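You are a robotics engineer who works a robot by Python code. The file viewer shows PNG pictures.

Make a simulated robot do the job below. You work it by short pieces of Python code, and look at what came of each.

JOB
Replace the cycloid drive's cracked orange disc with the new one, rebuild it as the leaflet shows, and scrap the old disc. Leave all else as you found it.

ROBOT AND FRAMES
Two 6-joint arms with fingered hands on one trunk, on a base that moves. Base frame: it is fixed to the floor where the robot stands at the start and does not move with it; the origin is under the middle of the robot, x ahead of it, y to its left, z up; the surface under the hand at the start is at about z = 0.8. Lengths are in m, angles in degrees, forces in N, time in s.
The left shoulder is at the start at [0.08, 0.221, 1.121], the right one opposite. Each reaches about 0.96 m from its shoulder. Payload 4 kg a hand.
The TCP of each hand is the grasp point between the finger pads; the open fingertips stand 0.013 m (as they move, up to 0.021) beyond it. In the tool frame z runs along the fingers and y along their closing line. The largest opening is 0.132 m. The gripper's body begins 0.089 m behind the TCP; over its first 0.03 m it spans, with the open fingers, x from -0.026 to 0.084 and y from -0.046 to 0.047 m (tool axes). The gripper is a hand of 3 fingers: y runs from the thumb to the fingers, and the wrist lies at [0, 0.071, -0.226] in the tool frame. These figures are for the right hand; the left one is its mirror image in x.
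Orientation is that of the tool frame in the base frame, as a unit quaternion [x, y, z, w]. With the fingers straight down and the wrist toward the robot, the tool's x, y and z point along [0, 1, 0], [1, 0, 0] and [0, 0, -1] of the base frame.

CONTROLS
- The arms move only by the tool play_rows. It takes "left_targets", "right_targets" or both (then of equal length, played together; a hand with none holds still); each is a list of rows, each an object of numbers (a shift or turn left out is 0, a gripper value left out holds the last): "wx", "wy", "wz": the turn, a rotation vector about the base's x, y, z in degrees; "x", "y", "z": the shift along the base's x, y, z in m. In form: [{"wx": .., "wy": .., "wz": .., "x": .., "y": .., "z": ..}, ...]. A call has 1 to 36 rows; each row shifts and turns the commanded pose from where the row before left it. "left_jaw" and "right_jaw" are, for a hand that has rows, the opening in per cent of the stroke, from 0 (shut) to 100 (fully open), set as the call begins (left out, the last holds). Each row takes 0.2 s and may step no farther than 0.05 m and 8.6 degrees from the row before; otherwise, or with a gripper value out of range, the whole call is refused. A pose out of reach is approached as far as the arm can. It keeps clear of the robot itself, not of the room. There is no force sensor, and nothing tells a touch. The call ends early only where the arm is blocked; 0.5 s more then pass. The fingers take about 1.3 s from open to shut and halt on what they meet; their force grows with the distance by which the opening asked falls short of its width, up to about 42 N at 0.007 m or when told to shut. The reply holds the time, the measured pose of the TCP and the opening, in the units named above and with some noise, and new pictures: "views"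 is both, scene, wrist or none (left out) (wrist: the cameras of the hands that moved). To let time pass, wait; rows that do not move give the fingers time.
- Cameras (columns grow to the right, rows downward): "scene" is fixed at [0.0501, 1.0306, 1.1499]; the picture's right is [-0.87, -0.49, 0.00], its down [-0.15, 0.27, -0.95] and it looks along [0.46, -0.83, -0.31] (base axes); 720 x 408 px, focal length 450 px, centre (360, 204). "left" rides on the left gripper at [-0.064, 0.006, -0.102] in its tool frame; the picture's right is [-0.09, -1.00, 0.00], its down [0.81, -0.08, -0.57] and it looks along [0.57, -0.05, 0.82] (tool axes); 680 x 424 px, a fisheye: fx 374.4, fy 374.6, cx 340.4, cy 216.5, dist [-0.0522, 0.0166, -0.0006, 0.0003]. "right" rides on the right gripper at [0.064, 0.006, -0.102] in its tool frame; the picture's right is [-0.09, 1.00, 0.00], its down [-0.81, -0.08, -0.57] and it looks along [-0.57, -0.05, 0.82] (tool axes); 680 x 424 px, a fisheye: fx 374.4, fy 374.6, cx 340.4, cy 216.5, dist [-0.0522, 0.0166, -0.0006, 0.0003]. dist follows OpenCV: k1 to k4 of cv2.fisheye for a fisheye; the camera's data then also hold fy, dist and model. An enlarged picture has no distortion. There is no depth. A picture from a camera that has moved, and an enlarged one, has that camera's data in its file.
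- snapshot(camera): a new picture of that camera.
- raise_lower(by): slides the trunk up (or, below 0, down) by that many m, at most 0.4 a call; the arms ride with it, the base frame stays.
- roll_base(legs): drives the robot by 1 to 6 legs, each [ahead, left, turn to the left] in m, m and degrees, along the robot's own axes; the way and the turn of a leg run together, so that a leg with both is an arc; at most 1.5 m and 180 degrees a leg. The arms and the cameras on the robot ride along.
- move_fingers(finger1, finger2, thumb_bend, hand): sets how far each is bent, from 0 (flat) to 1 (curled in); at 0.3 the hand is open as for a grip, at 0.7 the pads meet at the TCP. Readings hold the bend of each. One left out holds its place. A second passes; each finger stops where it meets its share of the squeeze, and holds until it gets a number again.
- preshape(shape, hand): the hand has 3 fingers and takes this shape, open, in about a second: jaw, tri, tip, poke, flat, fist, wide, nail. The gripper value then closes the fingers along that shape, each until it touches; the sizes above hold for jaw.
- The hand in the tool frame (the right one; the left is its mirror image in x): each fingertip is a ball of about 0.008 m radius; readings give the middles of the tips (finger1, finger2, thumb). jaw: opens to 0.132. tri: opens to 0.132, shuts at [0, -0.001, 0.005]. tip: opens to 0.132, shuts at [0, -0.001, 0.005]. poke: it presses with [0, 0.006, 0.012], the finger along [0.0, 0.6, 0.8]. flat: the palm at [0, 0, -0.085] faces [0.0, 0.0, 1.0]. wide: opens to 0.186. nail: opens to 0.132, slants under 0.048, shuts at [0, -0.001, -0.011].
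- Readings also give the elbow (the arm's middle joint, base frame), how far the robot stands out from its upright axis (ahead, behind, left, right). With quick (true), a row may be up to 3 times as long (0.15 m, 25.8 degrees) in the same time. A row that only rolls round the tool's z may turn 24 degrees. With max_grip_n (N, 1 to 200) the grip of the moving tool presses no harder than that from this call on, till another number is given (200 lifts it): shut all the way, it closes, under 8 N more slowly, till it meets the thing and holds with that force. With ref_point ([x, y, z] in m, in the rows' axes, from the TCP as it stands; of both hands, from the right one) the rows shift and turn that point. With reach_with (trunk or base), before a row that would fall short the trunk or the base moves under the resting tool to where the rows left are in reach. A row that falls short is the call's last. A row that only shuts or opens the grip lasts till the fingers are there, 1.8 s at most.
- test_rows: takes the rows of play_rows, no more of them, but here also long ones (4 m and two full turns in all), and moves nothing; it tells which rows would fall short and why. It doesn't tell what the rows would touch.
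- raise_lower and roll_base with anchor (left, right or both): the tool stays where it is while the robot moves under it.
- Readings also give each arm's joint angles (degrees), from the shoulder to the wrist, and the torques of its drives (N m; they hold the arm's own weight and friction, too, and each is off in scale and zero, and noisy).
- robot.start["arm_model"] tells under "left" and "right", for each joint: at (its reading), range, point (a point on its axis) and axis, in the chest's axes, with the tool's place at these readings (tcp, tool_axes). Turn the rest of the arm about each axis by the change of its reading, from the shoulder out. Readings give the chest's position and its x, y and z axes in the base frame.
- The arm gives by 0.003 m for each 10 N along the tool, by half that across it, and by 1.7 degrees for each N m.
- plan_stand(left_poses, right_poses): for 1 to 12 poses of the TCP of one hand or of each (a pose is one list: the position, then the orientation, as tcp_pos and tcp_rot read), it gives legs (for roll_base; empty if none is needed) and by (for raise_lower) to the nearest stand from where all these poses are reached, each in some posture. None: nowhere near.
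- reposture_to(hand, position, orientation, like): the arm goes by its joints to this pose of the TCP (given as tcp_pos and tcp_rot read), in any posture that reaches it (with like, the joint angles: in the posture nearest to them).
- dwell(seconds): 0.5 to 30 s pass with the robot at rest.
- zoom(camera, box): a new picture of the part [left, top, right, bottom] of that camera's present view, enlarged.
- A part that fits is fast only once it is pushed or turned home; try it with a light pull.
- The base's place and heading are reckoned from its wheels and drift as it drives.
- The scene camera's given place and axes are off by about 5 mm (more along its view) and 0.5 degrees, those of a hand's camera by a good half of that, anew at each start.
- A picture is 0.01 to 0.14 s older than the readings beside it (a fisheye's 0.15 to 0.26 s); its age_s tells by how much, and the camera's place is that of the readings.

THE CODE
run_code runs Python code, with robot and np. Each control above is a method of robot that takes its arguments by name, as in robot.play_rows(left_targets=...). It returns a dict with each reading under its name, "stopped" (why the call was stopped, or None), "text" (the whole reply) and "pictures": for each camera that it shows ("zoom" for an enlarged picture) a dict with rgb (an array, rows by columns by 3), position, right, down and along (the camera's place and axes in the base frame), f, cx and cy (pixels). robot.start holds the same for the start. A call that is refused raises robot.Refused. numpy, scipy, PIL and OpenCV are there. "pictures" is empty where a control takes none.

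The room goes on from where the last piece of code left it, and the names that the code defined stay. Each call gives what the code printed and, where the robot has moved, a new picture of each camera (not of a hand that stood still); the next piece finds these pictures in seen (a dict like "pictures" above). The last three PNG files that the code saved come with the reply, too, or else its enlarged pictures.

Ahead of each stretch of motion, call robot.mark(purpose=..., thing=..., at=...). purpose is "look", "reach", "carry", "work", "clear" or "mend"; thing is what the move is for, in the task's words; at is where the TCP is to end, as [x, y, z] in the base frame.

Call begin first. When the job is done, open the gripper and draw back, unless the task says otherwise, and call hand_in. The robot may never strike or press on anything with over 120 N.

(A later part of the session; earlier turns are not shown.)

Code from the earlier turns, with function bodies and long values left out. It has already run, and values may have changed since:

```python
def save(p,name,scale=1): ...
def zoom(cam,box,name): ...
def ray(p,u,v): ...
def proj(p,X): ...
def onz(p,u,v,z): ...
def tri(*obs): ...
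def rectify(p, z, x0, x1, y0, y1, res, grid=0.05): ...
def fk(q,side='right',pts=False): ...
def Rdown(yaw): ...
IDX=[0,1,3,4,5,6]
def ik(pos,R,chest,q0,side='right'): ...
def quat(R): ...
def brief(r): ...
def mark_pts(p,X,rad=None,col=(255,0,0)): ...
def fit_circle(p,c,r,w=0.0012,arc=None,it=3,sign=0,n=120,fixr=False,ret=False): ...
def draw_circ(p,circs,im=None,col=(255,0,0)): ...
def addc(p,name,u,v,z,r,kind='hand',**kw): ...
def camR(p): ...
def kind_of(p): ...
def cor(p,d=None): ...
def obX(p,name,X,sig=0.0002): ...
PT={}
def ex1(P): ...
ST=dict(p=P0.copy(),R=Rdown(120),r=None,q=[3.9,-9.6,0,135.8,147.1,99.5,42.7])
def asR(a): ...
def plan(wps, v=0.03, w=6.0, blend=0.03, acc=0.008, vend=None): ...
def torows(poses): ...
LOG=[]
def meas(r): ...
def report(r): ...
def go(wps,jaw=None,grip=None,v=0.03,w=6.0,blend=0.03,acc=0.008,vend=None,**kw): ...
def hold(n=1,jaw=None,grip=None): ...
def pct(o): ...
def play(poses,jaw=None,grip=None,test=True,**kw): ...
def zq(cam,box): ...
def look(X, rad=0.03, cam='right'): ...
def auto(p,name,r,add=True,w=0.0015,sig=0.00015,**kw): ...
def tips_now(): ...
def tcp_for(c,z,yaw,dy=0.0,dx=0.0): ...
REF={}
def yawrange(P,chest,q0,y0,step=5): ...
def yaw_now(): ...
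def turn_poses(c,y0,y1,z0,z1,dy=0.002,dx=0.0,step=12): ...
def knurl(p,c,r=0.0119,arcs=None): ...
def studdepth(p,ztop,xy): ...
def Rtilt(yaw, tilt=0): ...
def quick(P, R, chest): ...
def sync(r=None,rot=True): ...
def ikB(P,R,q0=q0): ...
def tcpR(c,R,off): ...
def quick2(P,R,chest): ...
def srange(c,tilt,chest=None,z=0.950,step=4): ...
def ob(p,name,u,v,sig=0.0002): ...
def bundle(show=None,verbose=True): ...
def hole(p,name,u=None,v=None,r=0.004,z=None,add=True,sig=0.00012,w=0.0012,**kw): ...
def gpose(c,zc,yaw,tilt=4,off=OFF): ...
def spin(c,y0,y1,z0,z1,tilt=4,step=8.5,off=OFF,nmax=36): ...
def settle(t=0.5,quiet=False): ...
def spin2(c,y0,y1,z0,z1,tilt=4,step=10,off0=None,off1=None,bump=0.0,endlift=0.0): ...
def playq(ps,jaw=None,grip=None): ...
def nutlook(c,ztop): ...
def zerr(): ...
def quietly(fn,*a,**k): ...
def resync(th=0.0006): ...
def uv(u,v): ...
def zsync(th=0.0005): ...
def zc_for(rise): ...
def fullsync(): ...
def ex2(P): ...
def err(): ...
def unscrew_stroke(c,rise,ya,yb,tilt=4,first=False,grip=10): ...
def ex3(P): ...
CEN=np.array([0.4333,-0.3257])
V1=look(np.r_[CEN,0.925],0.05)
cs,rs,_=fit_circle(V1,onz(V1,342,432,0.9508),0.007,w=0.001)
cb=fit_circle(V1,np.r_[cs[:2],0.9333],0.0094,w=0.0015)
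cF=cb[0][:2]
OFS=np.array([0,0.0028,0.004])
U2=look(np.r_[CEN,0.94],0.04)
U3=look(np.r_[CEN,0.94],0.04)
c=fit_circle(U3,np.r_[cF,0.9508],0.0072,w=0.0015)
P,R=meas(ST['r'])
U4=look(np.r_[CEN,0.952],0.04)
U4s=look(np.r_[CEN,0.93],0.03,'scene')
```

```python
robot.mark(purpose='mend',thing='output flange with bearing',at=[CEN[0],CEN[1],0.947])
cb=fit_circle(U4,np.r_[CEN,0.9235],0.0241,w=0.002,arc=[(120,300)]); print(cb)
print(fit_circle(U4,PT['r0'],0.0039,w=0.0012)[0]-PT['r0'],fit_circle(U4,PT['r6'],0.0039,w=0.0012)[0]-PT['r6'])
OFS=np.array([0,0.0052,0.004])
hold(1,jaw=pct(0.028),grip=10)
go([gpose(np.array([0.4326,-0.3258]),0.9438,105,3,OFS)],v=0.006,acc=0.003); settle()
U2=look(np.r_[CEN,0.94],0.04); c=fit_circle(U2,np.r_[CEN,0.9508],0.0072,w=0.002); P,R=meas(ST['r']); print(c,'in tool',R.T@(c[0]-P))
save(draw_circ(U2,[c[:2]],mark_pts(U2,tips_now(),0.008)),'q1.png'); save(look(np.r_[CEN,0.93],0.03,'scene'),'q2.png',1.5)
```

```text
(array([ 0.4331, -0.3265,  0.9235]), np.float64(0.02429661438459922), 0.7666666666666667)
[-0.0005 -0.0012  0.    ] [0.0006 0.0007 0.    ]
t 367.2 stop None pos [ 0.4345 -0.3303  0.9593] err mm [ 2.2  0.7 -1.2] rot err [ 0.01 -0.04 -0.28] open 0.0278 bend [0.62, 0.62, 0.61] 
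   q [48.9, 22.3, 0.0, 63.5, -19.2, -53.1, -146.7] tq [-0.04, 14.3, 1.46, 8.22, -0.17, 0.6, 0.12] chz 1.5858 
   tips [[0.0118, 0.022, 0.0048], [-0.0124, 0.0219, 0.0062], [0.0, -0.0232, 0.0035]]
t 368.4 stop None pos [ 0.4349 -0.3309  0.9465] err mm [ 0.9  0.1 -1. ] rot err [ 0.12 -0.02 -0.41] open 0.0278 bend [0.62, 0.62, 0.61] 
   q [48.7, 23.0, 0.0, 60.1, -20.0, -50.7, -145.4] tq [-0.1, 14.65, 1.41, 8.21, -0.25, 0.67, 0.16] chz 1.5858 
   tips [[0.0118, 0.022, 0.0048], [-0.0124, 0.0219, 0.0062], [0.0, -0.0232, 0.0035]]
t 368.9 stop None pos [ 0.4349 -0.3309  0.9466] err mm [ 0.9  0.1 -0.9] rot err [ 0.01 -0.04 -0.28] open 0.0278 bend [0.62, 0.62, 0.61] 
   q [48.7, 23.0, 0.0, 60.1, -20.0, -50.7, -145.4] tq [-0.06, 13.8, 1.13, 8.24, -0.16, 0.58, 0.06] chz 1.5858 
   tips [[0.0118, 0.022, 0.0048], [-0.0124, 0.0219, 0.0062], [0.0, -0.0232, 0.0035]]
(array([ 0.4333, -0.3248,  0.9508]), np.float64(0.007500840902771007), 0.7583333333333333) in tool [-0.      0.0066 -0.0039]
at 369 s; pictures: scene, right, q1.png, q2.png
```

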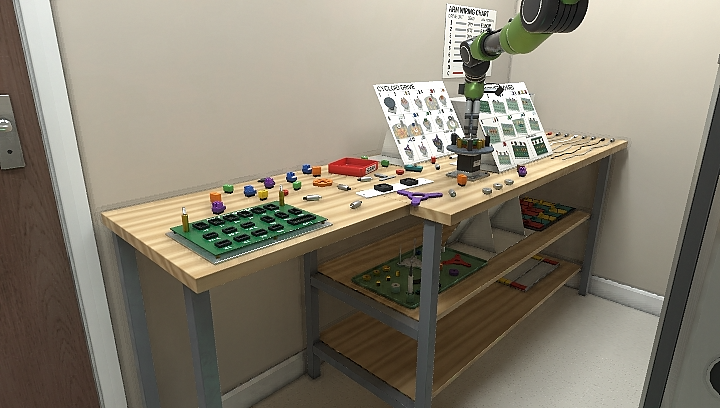

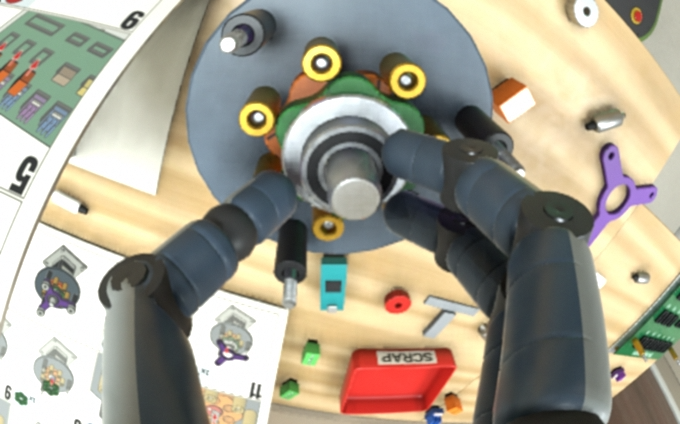

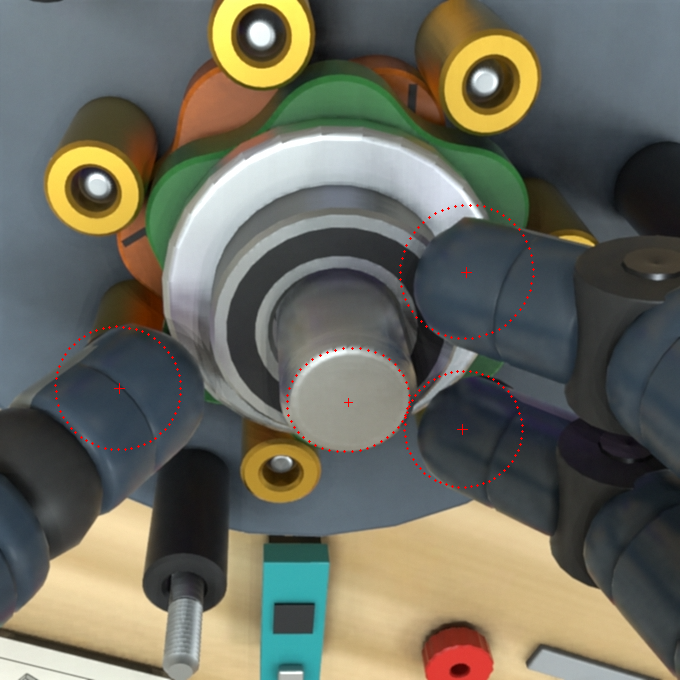

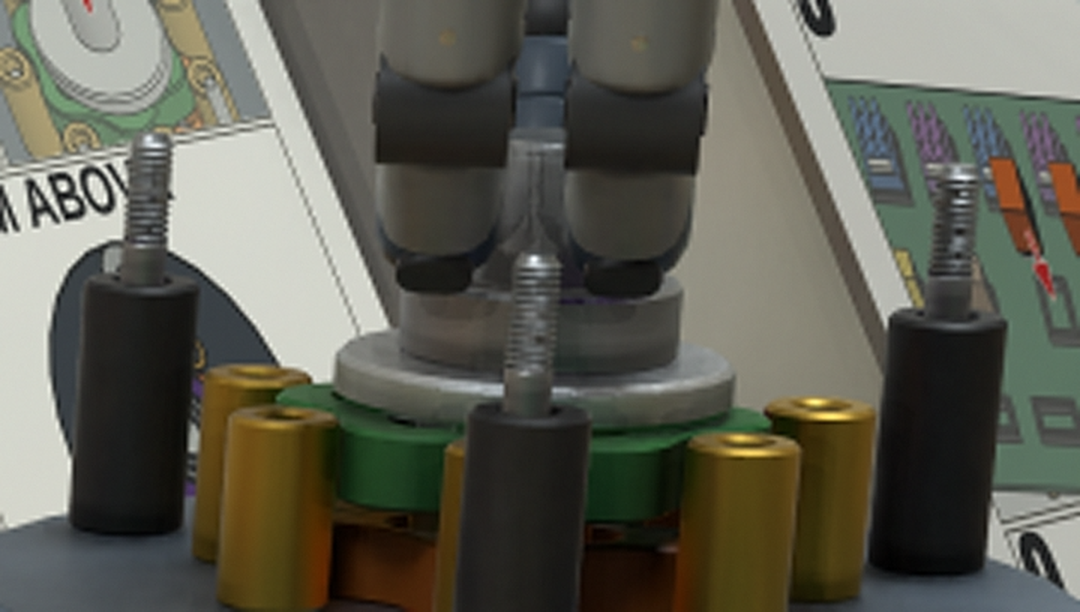

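```python
hold(1,jaw=pct(0.005),grip=10); settle()
U3=look(np.r_[CEN,0.94],0.04); U3s=look(np.r_[CEN,0.93],0.03,'scene')
REF['flange']=dict(pose=meas(ST['r']),pic=U3,r=ST['r'],cmd=(ST['p'].copy(),ST['R'].copy()))
robot.mark(purpose='carry',thing='output flange with bearing',at=[0.535,0.10,0.86])
go([(ST['p']+[-0.0008,-0.0005,0.0045],None)],v=0.002,acc=0.0015); settle()
U4=look(np.r_[CEN,0.944],0.04); U4s=look(np.r_[CEN,0.93],0.03,'scene')
save(np.hstack([U3['rgb'],U4['rgb']]),'q1.png'); save(np.hstack([U3s['rgb'],U4s['rgb']]),'q2.png')
```

```text
t 370.5 stop None pos [ 0.435  -0.3302  0.948 ] err mm [1.  0.8 0.5] rot err [-0.12  0.06 -0.28] open 0.0095 bend [0.69, 0.71, 0.67] 
   q [48.7, 23.0, 0.0, 60.2, -20.1, -50.7, -145.6] tq [-0.64, 12.35, 1.43, 6.82, 0.51, 0.34, 0.49] chz 1.5858 
   tips [[0.0118, 0.011, 0.0039], [-0.0119, 0.0057, 0.0027], [0.0003, -0.0101, 0.0023]]
t 371.0 stop None pos [ 0.4347 -0.3302  0.9473] err mm [ 0.7  0.8 -0.2] rot err [-0.25  0.16 -0.16] open 0.0078 bend [0.68, 0.71, 0.68] 
   q [48.7, 23.0, 0.0, 60.2, -20.1, -50.7, -145.7] tq [-0.83, 12.91, 1.35, 7.27, 0.24, 0.28, 0.31] chz 1.5858 
   tips [[0.0121, 0.0112, 0.0054], [-0.0122, 0.0076, 0.0037], [-0.0001, -0.01, 0.0032]]
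t 372.5 stop None pos [ 0.4337 -0.3312  0.9508] err mm [ 0.5  0.3 -1.2] rot err [-0.23  0.04 -0.16] open 0.0062 bend [0.69, 0.71, 0.68] 
   q [48.9, 22.6, 0.0, 61.6, -19.6, -51.5, -146.3] tq [-0.33, 12.96, 1.45, 6.86, 0.03, 0.17, 0.15] chz 1.5858 
   tips [[0.0121, 0.0112, 0.0054], [-0.012, 0.0056, 0.0046], [-0.0001, -0.01, 0.0032]]
t 373.0 stop None pos [ 0.4338 -0.331   0.9505] err mm [ 0.6  0.5 -1.5] rot err [-0.32 -0.2  -0.3 ] open 0.0063 bend [0.68, 0.71, 0.68] 
   q [48.9, 22.6, 0.0, 61.6, -19.6, -51.5, -146.3] tq [0.33, 12.87, 1.47, 7.26, -0.17, 0.18, 0.05] chz 1.5858 
   tips [[0.0121, 0.0112, 0.0054], [-0.012, 0.0078, 0.0041], [-0.0001, -0.01, 0.0032]]
at 373 s; pictures: scene, right, q1.png, q2.png
```

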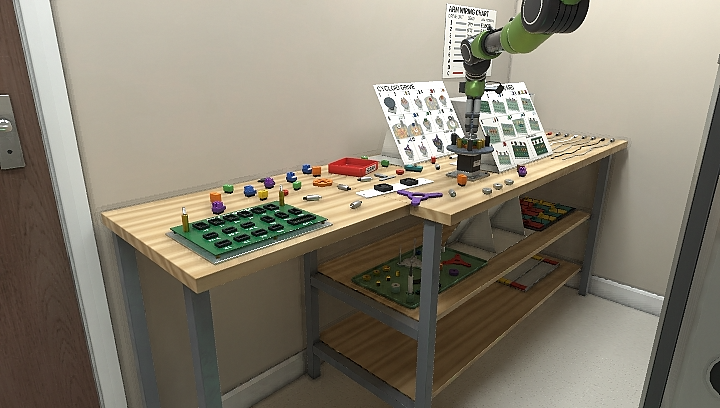

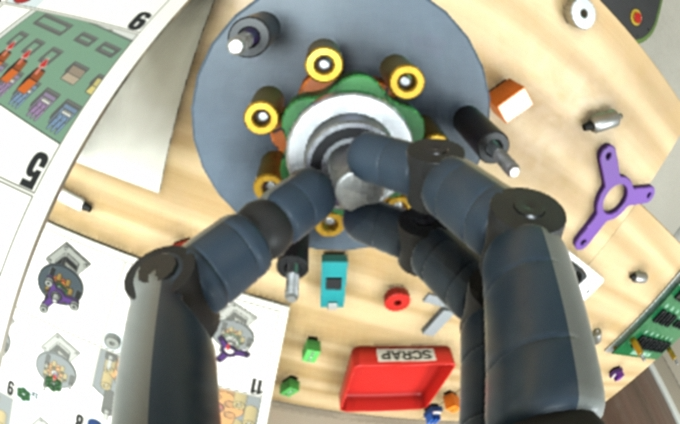

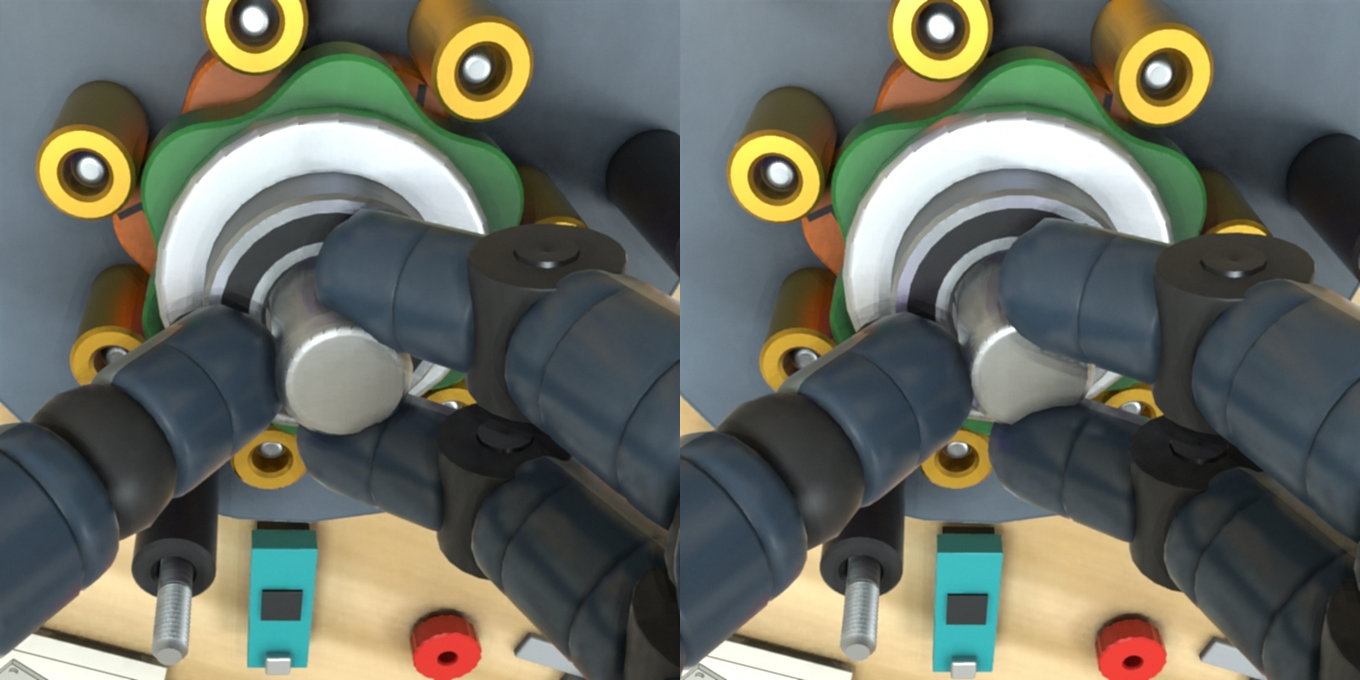

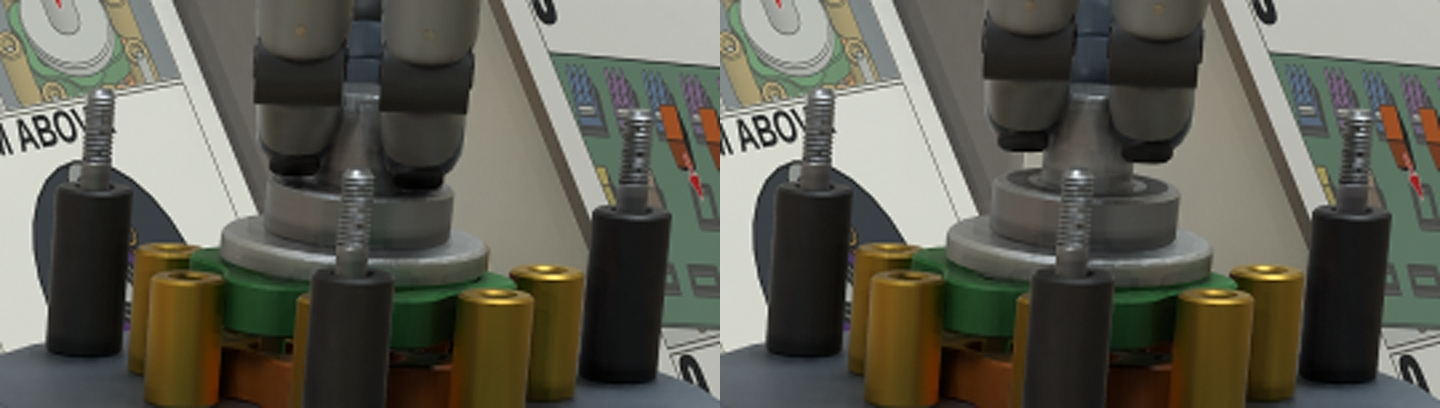

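```python
rs={'U2':(U2,LOG[-5][2],(348,402)),'U3':(U3,LOG[-3][2],(345,377)),'U4':(U4,LOG[-1][2],(350,372))}
ims=[]
for n,(p,r,(u,v)) in rs.items():
    P,R=meas(r); c=fit_circle(p,onz(p,u,v,0.9508),0.0074,w=0.0008)
    print(n,r['clock'],c,'tool',R.T@(c[0]-P),'cam',p['position'],p['cx'],p['cy'],p['f'])
    for k in ('r0','r1','r6'): print('  ',k,((fit_circle(p,PT[k],0.0039,w=0.0025,it=5,sign=1)[0]-PT[k])*1e3).round(2))
    tp=np.array(r['right_fingertips'])@R.T+P
    ims.append(draw_circ(p,[c[:2],(np.r_[c[0][:2],0.943],0.0085)],mark_pts(p,tp,0.008,(0,255,0))))
save(np.hstack(ims),'q1.png')
save(look(np.r_[CEN,0.945],0.018,'scene'),'q2.png',1.5)
save(look(np.r_[CEN,0.945],0.018),'q3.png')
```

```text
U2 368.9 (array([ 0.4333, -0.3247,  0.9508]), np.float64(0.0074868926247743245), 0.8166666666666667) tool [-0.      0.0066 -0.0039] cam [ 0.3747 -0.3443  1.0465] 310.6 441.5 928.6
   r0 [-0.36  0.35  0.  ]
   r1 [-0.23  0.68  0.  ]
   r6 [-0.05 -0.05  0.  ]
U3 371.0 (array([ 0.431 , -0.3255,  0.9508]), np.float64(0.007311528259962078), 0.7666666666666667) tool [ 0.0024  0.0057 -0.0032] cam [ 0.3738 -0.3458  1.0455] 298.4 425.6 932.0
   r0 [-1.58 -0.67  0.  ]
   r1 [-1.43 -0.72  0.  ]
   r6 [-1.54 -0.87  0.  ]
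U4 373.0 (array([ 0.4321, -0.3243,  0.9508]), np.float64(0.007362192164159991), 0.8916666666666667) tool [-0.0001  0.0069  0.    ] cam [ 0.3737 -0.3453  1.0513] 302.5 436.8 943.6
   r0 [0.04 0.39 0.  ]
   r1 [0.17 0.7  0.  ]
   r6 [0.23 0.07 0.  ]
at 376 s; pictures: q2.png, q3.png
```

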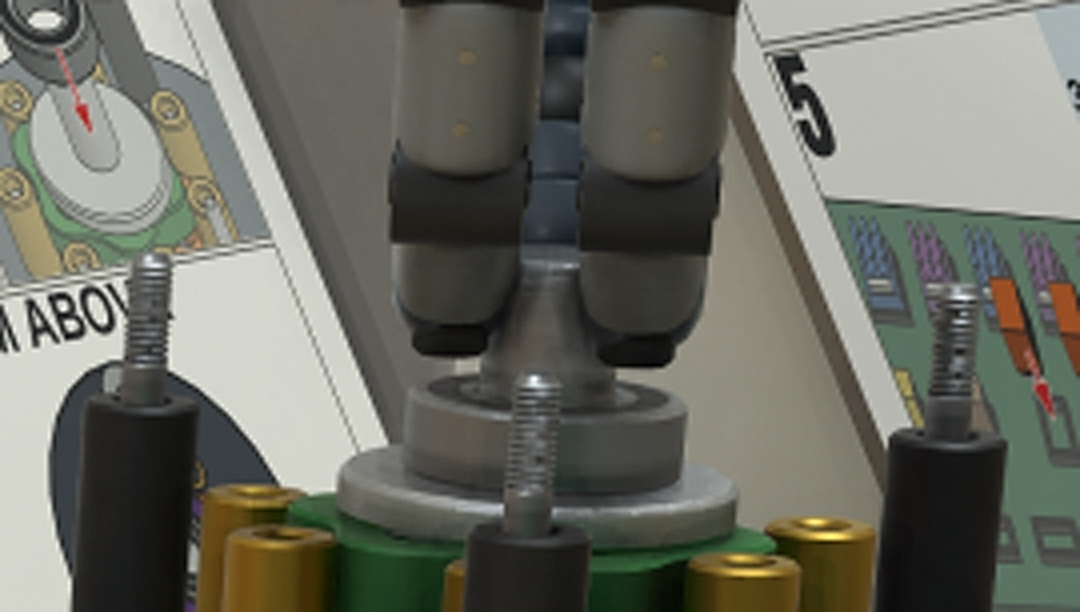

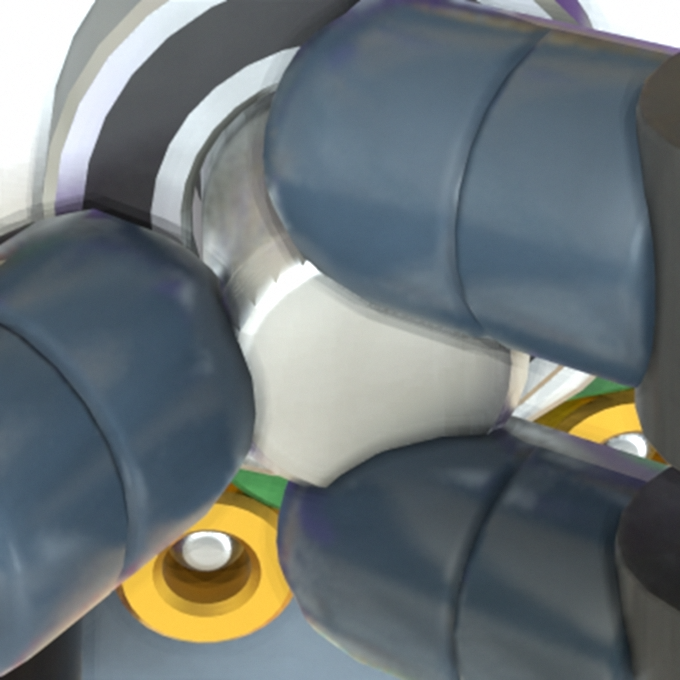

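```python
def jac(q):
    T,A=fk(q); J=[]
    for i in IDX:
        q2=np.array(q,float); q2[i]+=0.01; T2,A2=fk(q2); J.append((T2-T)/np.radians(0.01))
    return np.array(J)
SIG=np.array([0.3,0.45,0.27,0.08,0.07,0.05])
def force(r,tq0,tq=None):
    J=jac(r['right_joint angles']); d=(np.array(r['right_joint torques'] if tq is None else tq)-tq0)[IDX]
    F,res,_,_=np.linalg.lstsq(J/SIG[:,None],-d/SIG,rcond=None); return F.round(1),(d+J@F).round(2)
def avgtq(n=4):
    return np.mean([settle(quiet=True)['right_joint torques'] for i in range(n)],0)
free=np.mean([r['right_joint torques'] for c,R,r in LOG if r['clock'] in (352.3,352.8,353.4,361.8,362.3,367.2,368.4,368.9)],0); print(free)
for c,R,r in LOG:
    if r['clock']>=352: print(r['clock'],r['right_opening'],force(r,free))
tq=avgtq(); print('now',force(ST['r'],free,tq),ST['r']['right_fingertips'],ST['r']['right_tcp_pos'])
print(np.sqrt(np.diag(np.linalg.inv((jac(ST['q'])/SIG[:,None]).T@(jac(ST['q'])/SIG[:,None])))))
# the cover and a nut, for comparison
f2=np.mean([r['right_joint torques'] for c,R,r in LOG if r['clock'] in (333.4,333.9)],0)
for c,R,r in LOG:
    if 335<=r['clock']<338: print(r['clock'],force(r,f2))
```

```text
[-0.0388 14.2438  1.3862  8.0375 -0.1937  0.6063  0.0925]
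352.3 0.0294 (array([0. , 0.5, 0.7]), array([ 0.21,  0.69, -0.3 ,  0.1 ,  0.01, -0.07]))
352.8 0.0294 (array([ 0.1, -0. , -0.1]), array([-0.05, -0.31,  0.14,  0.01,  0.02, -0.02]))
353.4 0.0294 (array([-0.1,  0.3,  0.3]), array([-0.28,  0.48, -0.27, -0.07, -0.02,  0.03]))
354.8 0.0 (array([-1.3, -2.7,  2.8]), array([ 0.57,  0.2 , -0.01,  0.03, -0.04,  0.08]))
355.3 0.0 (array([ 0.9, -2.7,  5.2]), array([ 0.35,  0.11,  0.  ,  0.07, -0.  , -0.01]))
357.2 0.0 (array([0. , 0. , 0.6]), array([-0.2 ,  0.07, -0.06, -0.05, -0.01,  0.02]))
357.7 0.0 (array([ 0.3, -0.4,  0.1]), array([-0.07, -0.11,  0.04,  0.  ,  0.01, -0.02]))
359.0 0.053 (array([ 0.2, -0.6, -0.7]), array([-0.25, -0.36,  0.13,  0.02,  0.04, -0.07]))
359.7 0.0502 (array([-0.2, -0. ,  0.1]), array([-0.26, -0.02, -0.03, -0.03,  0.01, -0.02]))
360.2 0.0502 (array([ 0.1, -0.1, -0.3]), array([ 0.19, -0.27,  0.15,  0.02,  0.  ,  0.01]))
361.8 0.0243 (array([-0.1, -0.1,  0.4]), array([ 0.09, -0.29,  0.15,  0.01,  0.  ,  0.01]))
362.3 0.0267 (array([ 0.1, -0.5, -0.4]), array([-0.02, -0.11,  0.05, -0.01,  0.  ,  0.01]))
363.5 0.0126 (array([-0. , -0.9,  1.6]), array([ 0.08,  0.25, -0.11,  0.02, -0.01, -0.  ]))
364.1 0.012 (array([ 0.2, -0.8,  1. ]), array([ 0.2 , -0.18,  0.12,  0.01, -0.01,  0.03]))
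365.9 0.009 (array([ 0.4, -0.6, -0.8]), array([ 0.12,  0.38, -0.16,  0.04, -0.  , -0.02]))
366.4 0.0091 (array([-0.2,  0.3,  0.5]), array([-0.12,  0.39, -0.2 , -0.04, -0.02,  0.03]))
367.2 0.0278 (array([-0. , -0.2, -0.4]), array([ 0.09, -0.1 ,  0.06, -0.  , -0.  ,  0.02]))
368.4 0.0278 (array([-0.2,  0.2, -0.3]), array([-0.04,  0.05, -0.03, -0.05, -0.02,  0.05]))
368.9 0.0278 (array([ 0.1, -0.2, -0.2]), array([ 0.01, -0.41,  0.2 ,  0.02,  0.02, -0.03]))
370.5 0.0095 (array([-1.7, -2.2,  2.9]), array([ 0.97,  0.12,  0.09,  0.01, -0.08,  0.19]))
371.0 0.0078 (array([-0.6, -2.3,  1. ]), array([ 0.31,  0.06,  0.02, -0.04, -0.04,  0.11]))
372.5 0.0062 (array([ 0.4, -1.8,  1.3]), array([ 0.17,  0.47, -0.2 , -0.01, -0.03,  0.05]))
373.0 0.0063 (array([ 1.2, -1.2,  0.7]), array([ 0.27,  0.08,  0.  ,  0.02, -0.01,  0.03]))
now (array([ 0.5, -0.7, -0.4]), array([ 0.21,  0.17, -0.05,  0.  , -0.02,  0.04])) [[0.0118, 0.0108, 0.0062], [-0.0118, 0.0113, 0.0064], [0.001, -0.0121, 0.0041]] [0.4335, -0.3312, 0.9516]
[0.2834 0.417  0.7427]
335.1 (array([ 0.5, -0.3, -0. ]), array([ 0.22,  0.67, -0.24,  0.11,  0.01, -0.08]))
335.6 (array([ 0.7, -0.6, -0.7]), array([ 0.17, -0.17,  0.1 ,  0.02,  0.  ,  0.01]))
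337.3 (array([ 0.5, -0.7, -1.1]), array([ 0.36, -0.26,  0.17,  0.06,  0.01,  0.  ]))
337.8 (array([ 0.2,  0.2, -0.2]), array([-0.1 ,  0.44, -0.2 ,  0.  , -0.01, -0.02]))
at 380 s; pictures: scene, right
```

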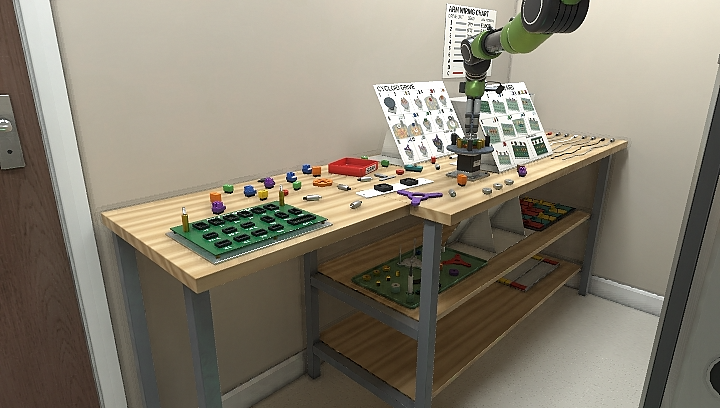

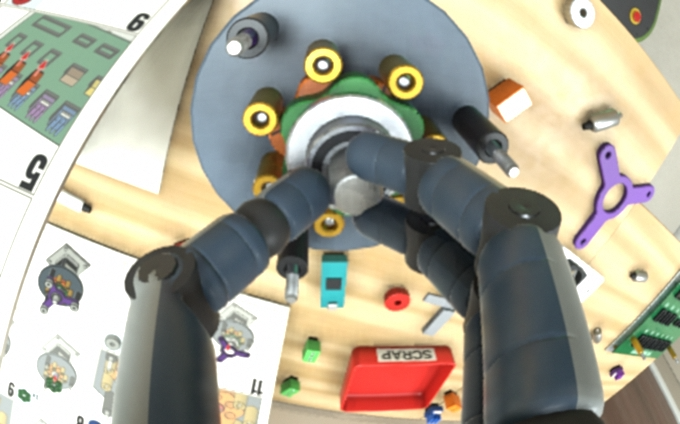

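```python
print(ST['r']['right_opening'],ST['r']['right_bend'])
U3=look(np.r_[CEN,0.944],0.04); U3s=look(np.r_[CEN,0.93],0.03,'scene')
go([(ST['p']+[0,0,0.004],None)],v=0.002,acc=0.0015); settle(); print(force(ST['r'],free))
U4=look(np.r_[CEN,0.948],0.04); U4s=look(np.r_[CEN,0.93],0.03,'scene')
save(np.hstack([U3['rgb'],U4['rgb']]),'q1.png'); save(np.hstack([U3s['rgb'],U4s['rgb']]),'q2.png')
```

```text
0.0038 [0.68, 0.68, 0.69]
t 382.0 stop None pos [ 0.4328 -0.3309  0.9569] err mm [-0.4  0.6  0.9] rot err [-0.1  -0.05 -0.28] open 0.0038 bend [0.68, 0.68, 0.69] 
   q [49.0, 22.5, 0.0, 62.5, -19.3, -52.4, -146.6] tq [0.43, 12.97, 1.5, 6.95, -0.13, 0.39, 0.03] chz 1.5843 
   tips [[0.0118, 0.0108, 0.0062], [-0.0118, 0.0113, 0.0064], [0.0004, -0.0124, 0.0052]]
t 382.5 stop None pos [ 0.4328 -0.331   0.9567] err mm [-0.4  0.5  0.7] rot err [ 0.01 -0.04 -0.28] open 0.0038 bend [0.68, 0.68, 0.69] 
   q [49.0, 22.6, 0.0, 62.5, -19.3, -52.4, -146.6] tq [0.05, 12.84, 1.2, 7.0, -0.19, 0.43, 0.09] chz 1.5843 
   tips [[0.0118, 0.0108, 0.0062], [-0.0118, 0.0113, 0.0064], [0.0004, -0.0124, 0.0052]]
(array([ 0.2, -0. ,  2.4]), array([-0.01,  0.09, -0.04, -0.02, -0.01,  0.02]))
at 383 s; pictures: scene, right, q1.png, q2.png
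```

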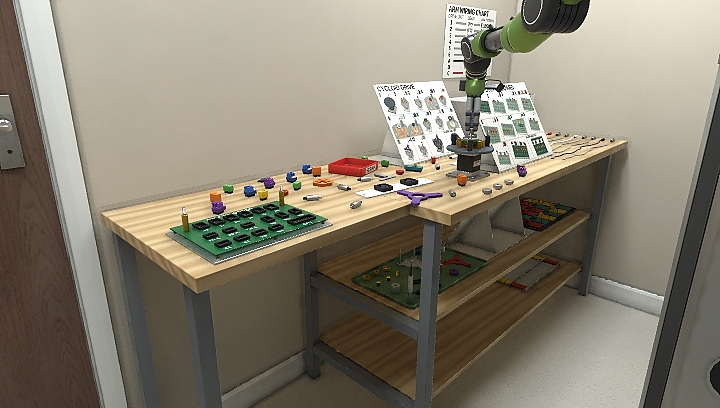

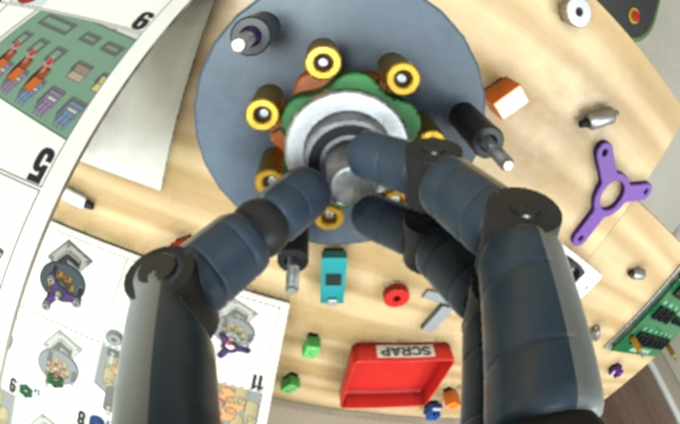

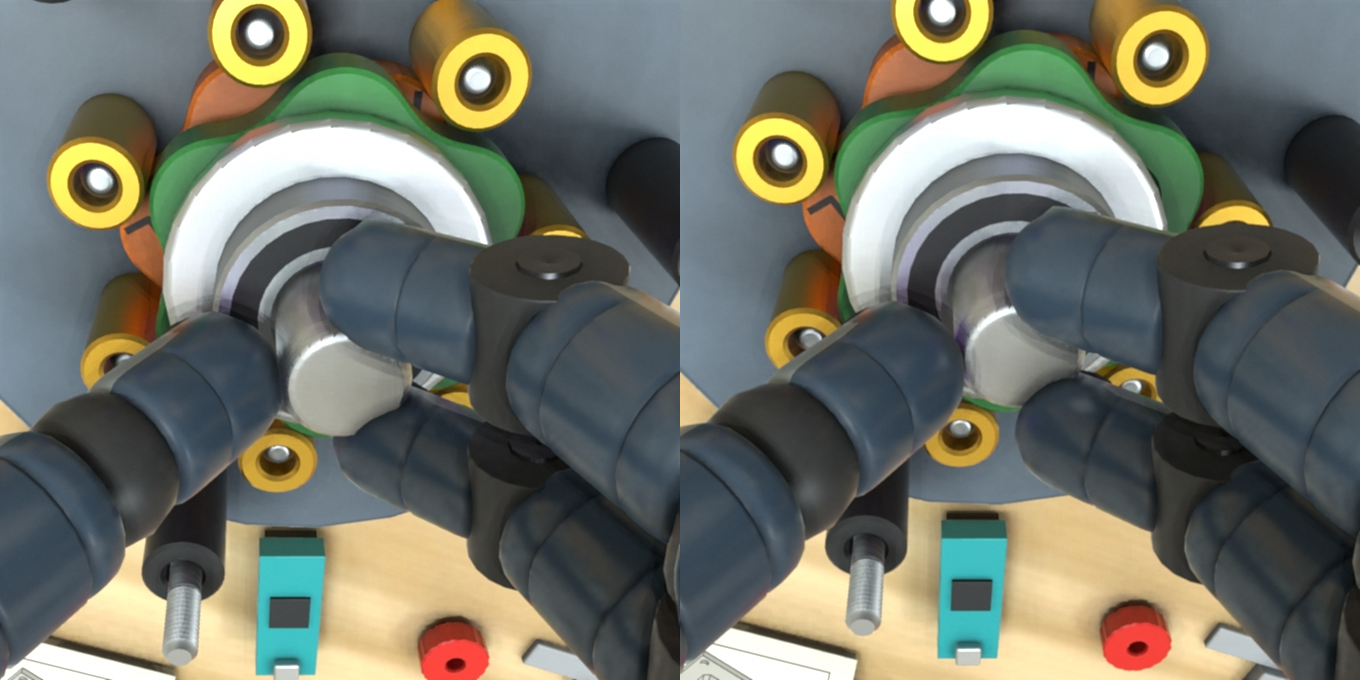

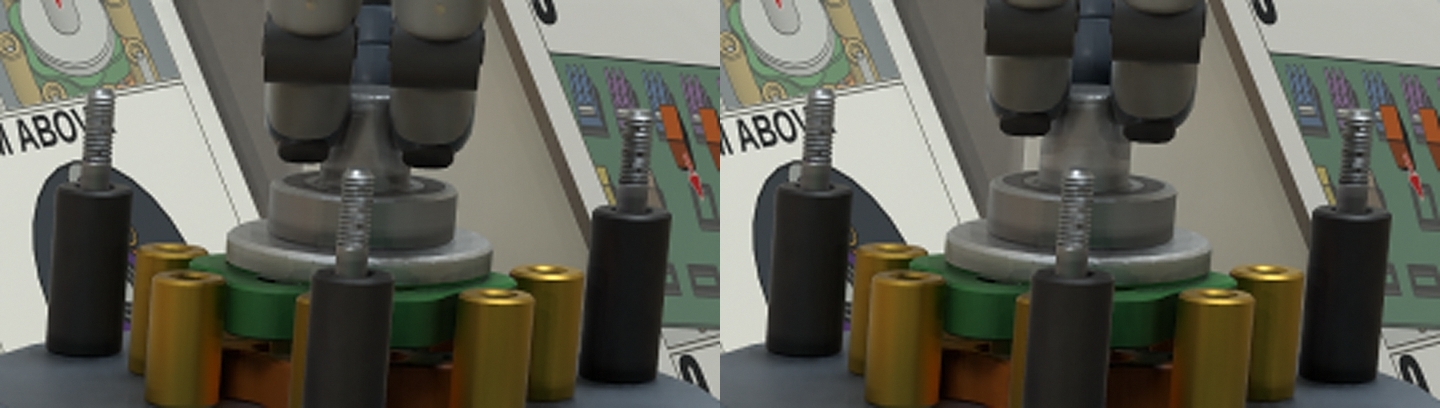

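```python
robot.mark(purpose='reach',thing='bearing',at=[CEN[0],CEN[1],0.935])
hold(1,jaw=pct(0.046),grip=8)
OFB=np.array([0,0.0022,0.0043])
go([gpose(np.array([0.4328,-0.3256]),0.9318,105,2,OFB)],v=0.008,acc=0.003); settle(); print(force(ST['r'],free))
U2=look(np.r_[CEN,0.93],0.045); c=fit_circle(U2,np.r_[CEN,0.9333],0.0165,w=0.002,arc=[(110,280)]); P,R=meas(ST['r']); print(c,'in tool',R.T@(c[0]-P))
print(fit_circle(U2,np.r_[CEN,0.9508],0.0074,w=0.002))
save(draw_circ(U2,[c[:2]],mark_pts(U2,tips_now(),0.008)),'q1.png',1.5); save(look(np.r_[CEN,0.93],0.03,'scene'),'q2.png',1.5)
```

```text
t 383.5 stop None pos [ 0.4332 -0.3315  0.9545] err mm [ 0.   0.  -1.5] rot err [-0.    0.07 -0.28] open 0.0441 bend [0.56, 0.56, 0.57] 
   q [49.0, 22.5, 0.0, 62.4, -19.4, -52.3, -146.5] tq [0.12, 14.43, 1.53, 8.06, -0.21, 0.66, 0.08] chz 1.5843 
   tips [[0.0122, 0.0306, 0.0063], [-0.0113, 0.0303, 0.0062], [-0.0002, -0.032, 0.0047]]
t 384.9 stop None pos [ 0.434  -0.3288  0.9356] err mm [ 0.6 -0.9 -0.4] rot err [ 0.21 -0.11 -0.41] open 0.044 bend [0.56, 0.56, 0.57] 
   q [48.6, 22.5, 0.0, 58.8, -21.2, -48.3, -143.9] tq [-0.13, 13.49, 1.54, 7.84, -0.25, 0.68, 0.06] chz 1.5858 
   tips [[0.0122, 0.0306, 0.0063], [-0.0113, 0.0303, 0.0062], [-0.0002, -0.032, 0.0047]]
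t 385.4 stop None pos [ 0.4338 -0.3287  0.9354] err mm [ 0.4 -0.8 -0.6] rot err [ 0.08 -0.02 -0.3 ] open 0.044 bend [0.56, 0.56, 0.57] 
   q [48.6, 22.4, 0.0, 58.8, -21.2, -48.3, -143.9] tq [0.1, 13.98, 1.36, 8.27, -0.2, 0.57, 0.08] chz 1.5858 
   tips [[0.0122, 0.0306, 0.0063], [-0.0113, 0.0303, 0.0062], [-0.0002, -0.032, 0.0047]]
(array([ 0.2, -0.2, -0.4]), array([ 0.1 , -0.31,  0.16,  0.01,  0.01,  0.  ]))
(array([ 0.4324, -0.3264,  0.9333]), np.float64(0.015030809431131794), 1.0) in tool [0.0008 0.0025 0.0022]
(array([ 0.4326, -0.3266,  0.9508]), np.float64(0.007379587843226595), 0.7416666666666667)
at 385 s; pictures: scene, right, q1.png, q2.png
```

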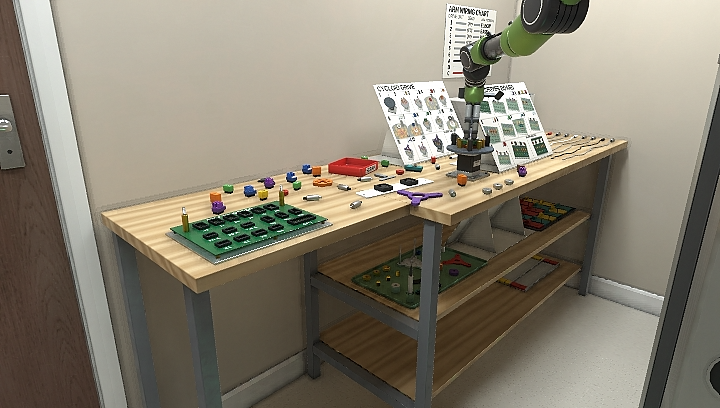

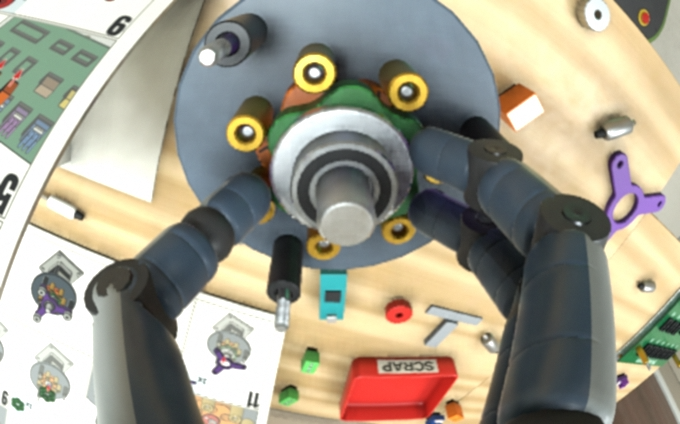

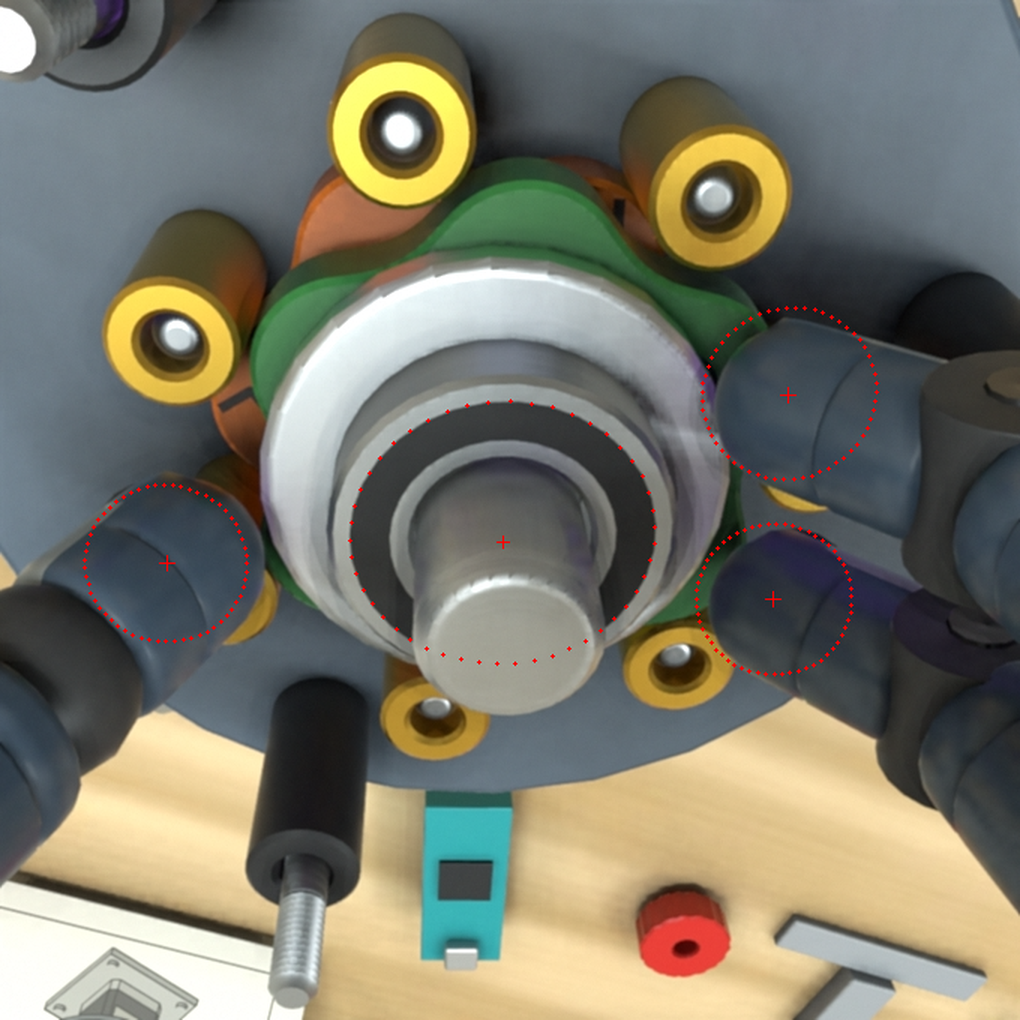

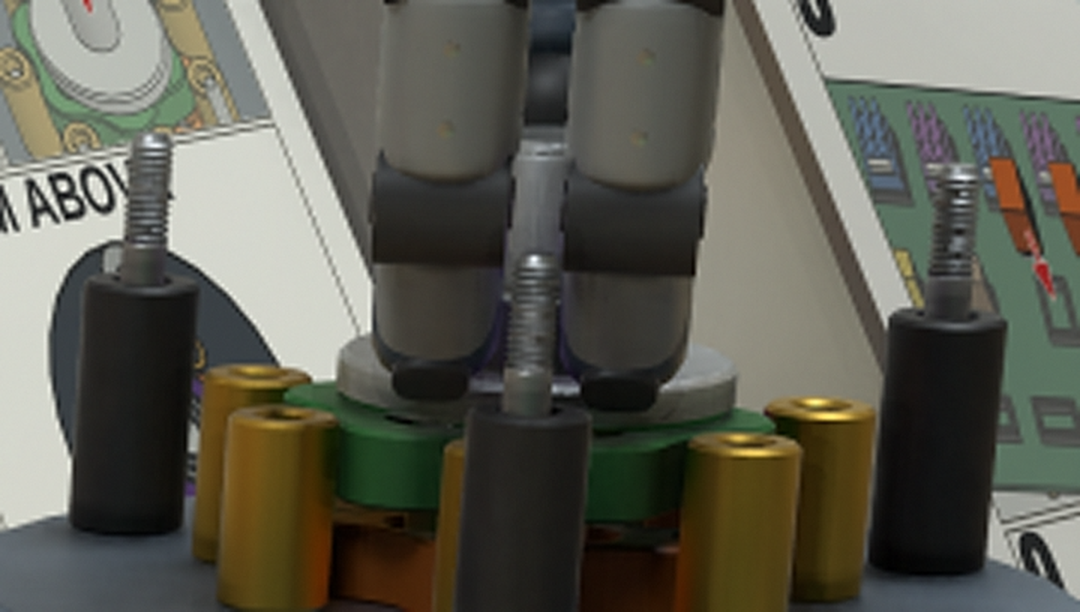

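```python
ST['p']=ST['p']+0
play([(ST['p']+[0,0,0.001],ST['R'])],test=False); hold(1,jaw=0,grip=7); settle(); print(force(ST['r'],free))
U3=look(np.r_[CEN,0.93],0.045); REF['bearing']=dict(pose=meas(ST['r']),pic=U3,r=ST['r'],cmd=(ST['p'].copy(),ST['R'].copy()))
robot.mark(purpose='carry',thing='bearing',at=[0.395,0.015,0.815])
go([(ST['p']+[-0.0003,-0.0002,0.007],None)],v=0.0025,acc=0.0015); settle(); print(force(ST['r'],free))
U4=look(np.r_[CEN,0.937],0.045); U4s=look(np.r_[CEN,0.93],0.03,'scene')
save(np.hstack([U3['rgb'],U4['rgb']]),'q1.png'); save(U4s,'q2.png',1.5)
```

```text
t 385.9 stop None pos [ 0.434  -0.3291  0.9358] err mm [ 0.6 -1.2 -1.2] rot err [ 0.08 -0.02 -0.3 ] open 0.044 bend [0.56, 0.56, 0.57] 
   q [48.6, 22.5, 0.0, 58.8, -21.2, -48.3, -144.0] tq [-0.1, 14.07, 1.37, 7.58, -0.19, 0.55, 0.07] chz 1.5858 
   tips [[0.0122, 0.0306, 0.0063], [-0.0113, 0.0303, 0.0062], [-0.0002, -0.032, 0.0047]]
t 387.1 stop None pos [ 0.433  -0.3294  0.9369] err mm [-0.4 -1.5 -0.1] rot err [ 0.08 -0.02 -0.3 ] open 0.0265 bend [0.61, 0.61, 0.63] 
   q [48.6, 22.5, 0.0, 58.9, -21.2, -48.4, -144.0] tq [-0.11, 11.25, 1.21, 5.94, 0.04, 0.29, 0.08] chz 1.5858 
   tips [[0.0119, 0.0233, 0.005], [-0.0121, 0.0239, 0.0058], [-0.0001, -0.0206, 0.0046]]
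t 387.6 stop None pos [ 0.4346 -0.3284  0.9419] err mm [ 1.2 -0.5  4.9] rot err [-0.24 -0.17 -0.41] open 0.0233 bend [0.64, 0.64, 0.64] 
   q [48.5, 22.5, 0.0, 59.6, -21.2, -48.9, -144.1] tq [-0.54, 6.72, 1.41, 2.56, 0.21, -0.2, 0.14] chz 1.5859 
   tips [[0.0122, 0.0194, 0.0037], [-0.0117, 0.0186, 0.0034], [0.0003, -0.0154, 0.0025]]
(array([-0.1, -0.8, 13.1]), array([-0.22,  0.3 , -0.18, -0.07, -0.02,  0.03]))
t 389.0 stop None pos [ 0.4329 -0.3281  0.9451] err mm [-0.2 -0.   1.1] rot err [ 0.11 -0.24 -0.3 ] open 0.0217 bend [0.64, 0.64, 0.65] 
   q [48.6, 22.1, 0.0, 60.9, -20.7, -49.8, -144.7] tq [-0.27, 11.35, 1.51, 6.53, -0.07, 0.27, 0.11] chz 1.5855 
   tips [[0.0122, 0.0179, 0.0034], [-0.0117, 0.0186, 0.0034], [-0.0002, -0.0153, 0.0037]]
t 389.5 stop None pos [ 0.4332 -0.3283  0.9453] err mm [ 0.1 -0.2  1.3] rot err [ 0.11 -0.24 -0.3 ] open 0.0189 bend [0.67, 0.66, 0.66] 
   q [48.6, 22.1, 0.0, 60.9, -20.7, -49.9, -144.8] tq [-0.04, 11.32, 1.57, 6.05, 0.07, -0.04, 0.06] chz 1.5856 
   tips [[0.012, 0.0138, 0.0029], [-0.0118, 0.015, 0.0041], [0.0001, -0.012, 0.0023]]
(array([ 1. , -2. ,  3.1]), array([ 0.27,  0.27, -0.08,  0.04, -0.01,  0.01]))
at 390 s; pictures: scene, right, q1.png, q2.png
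```

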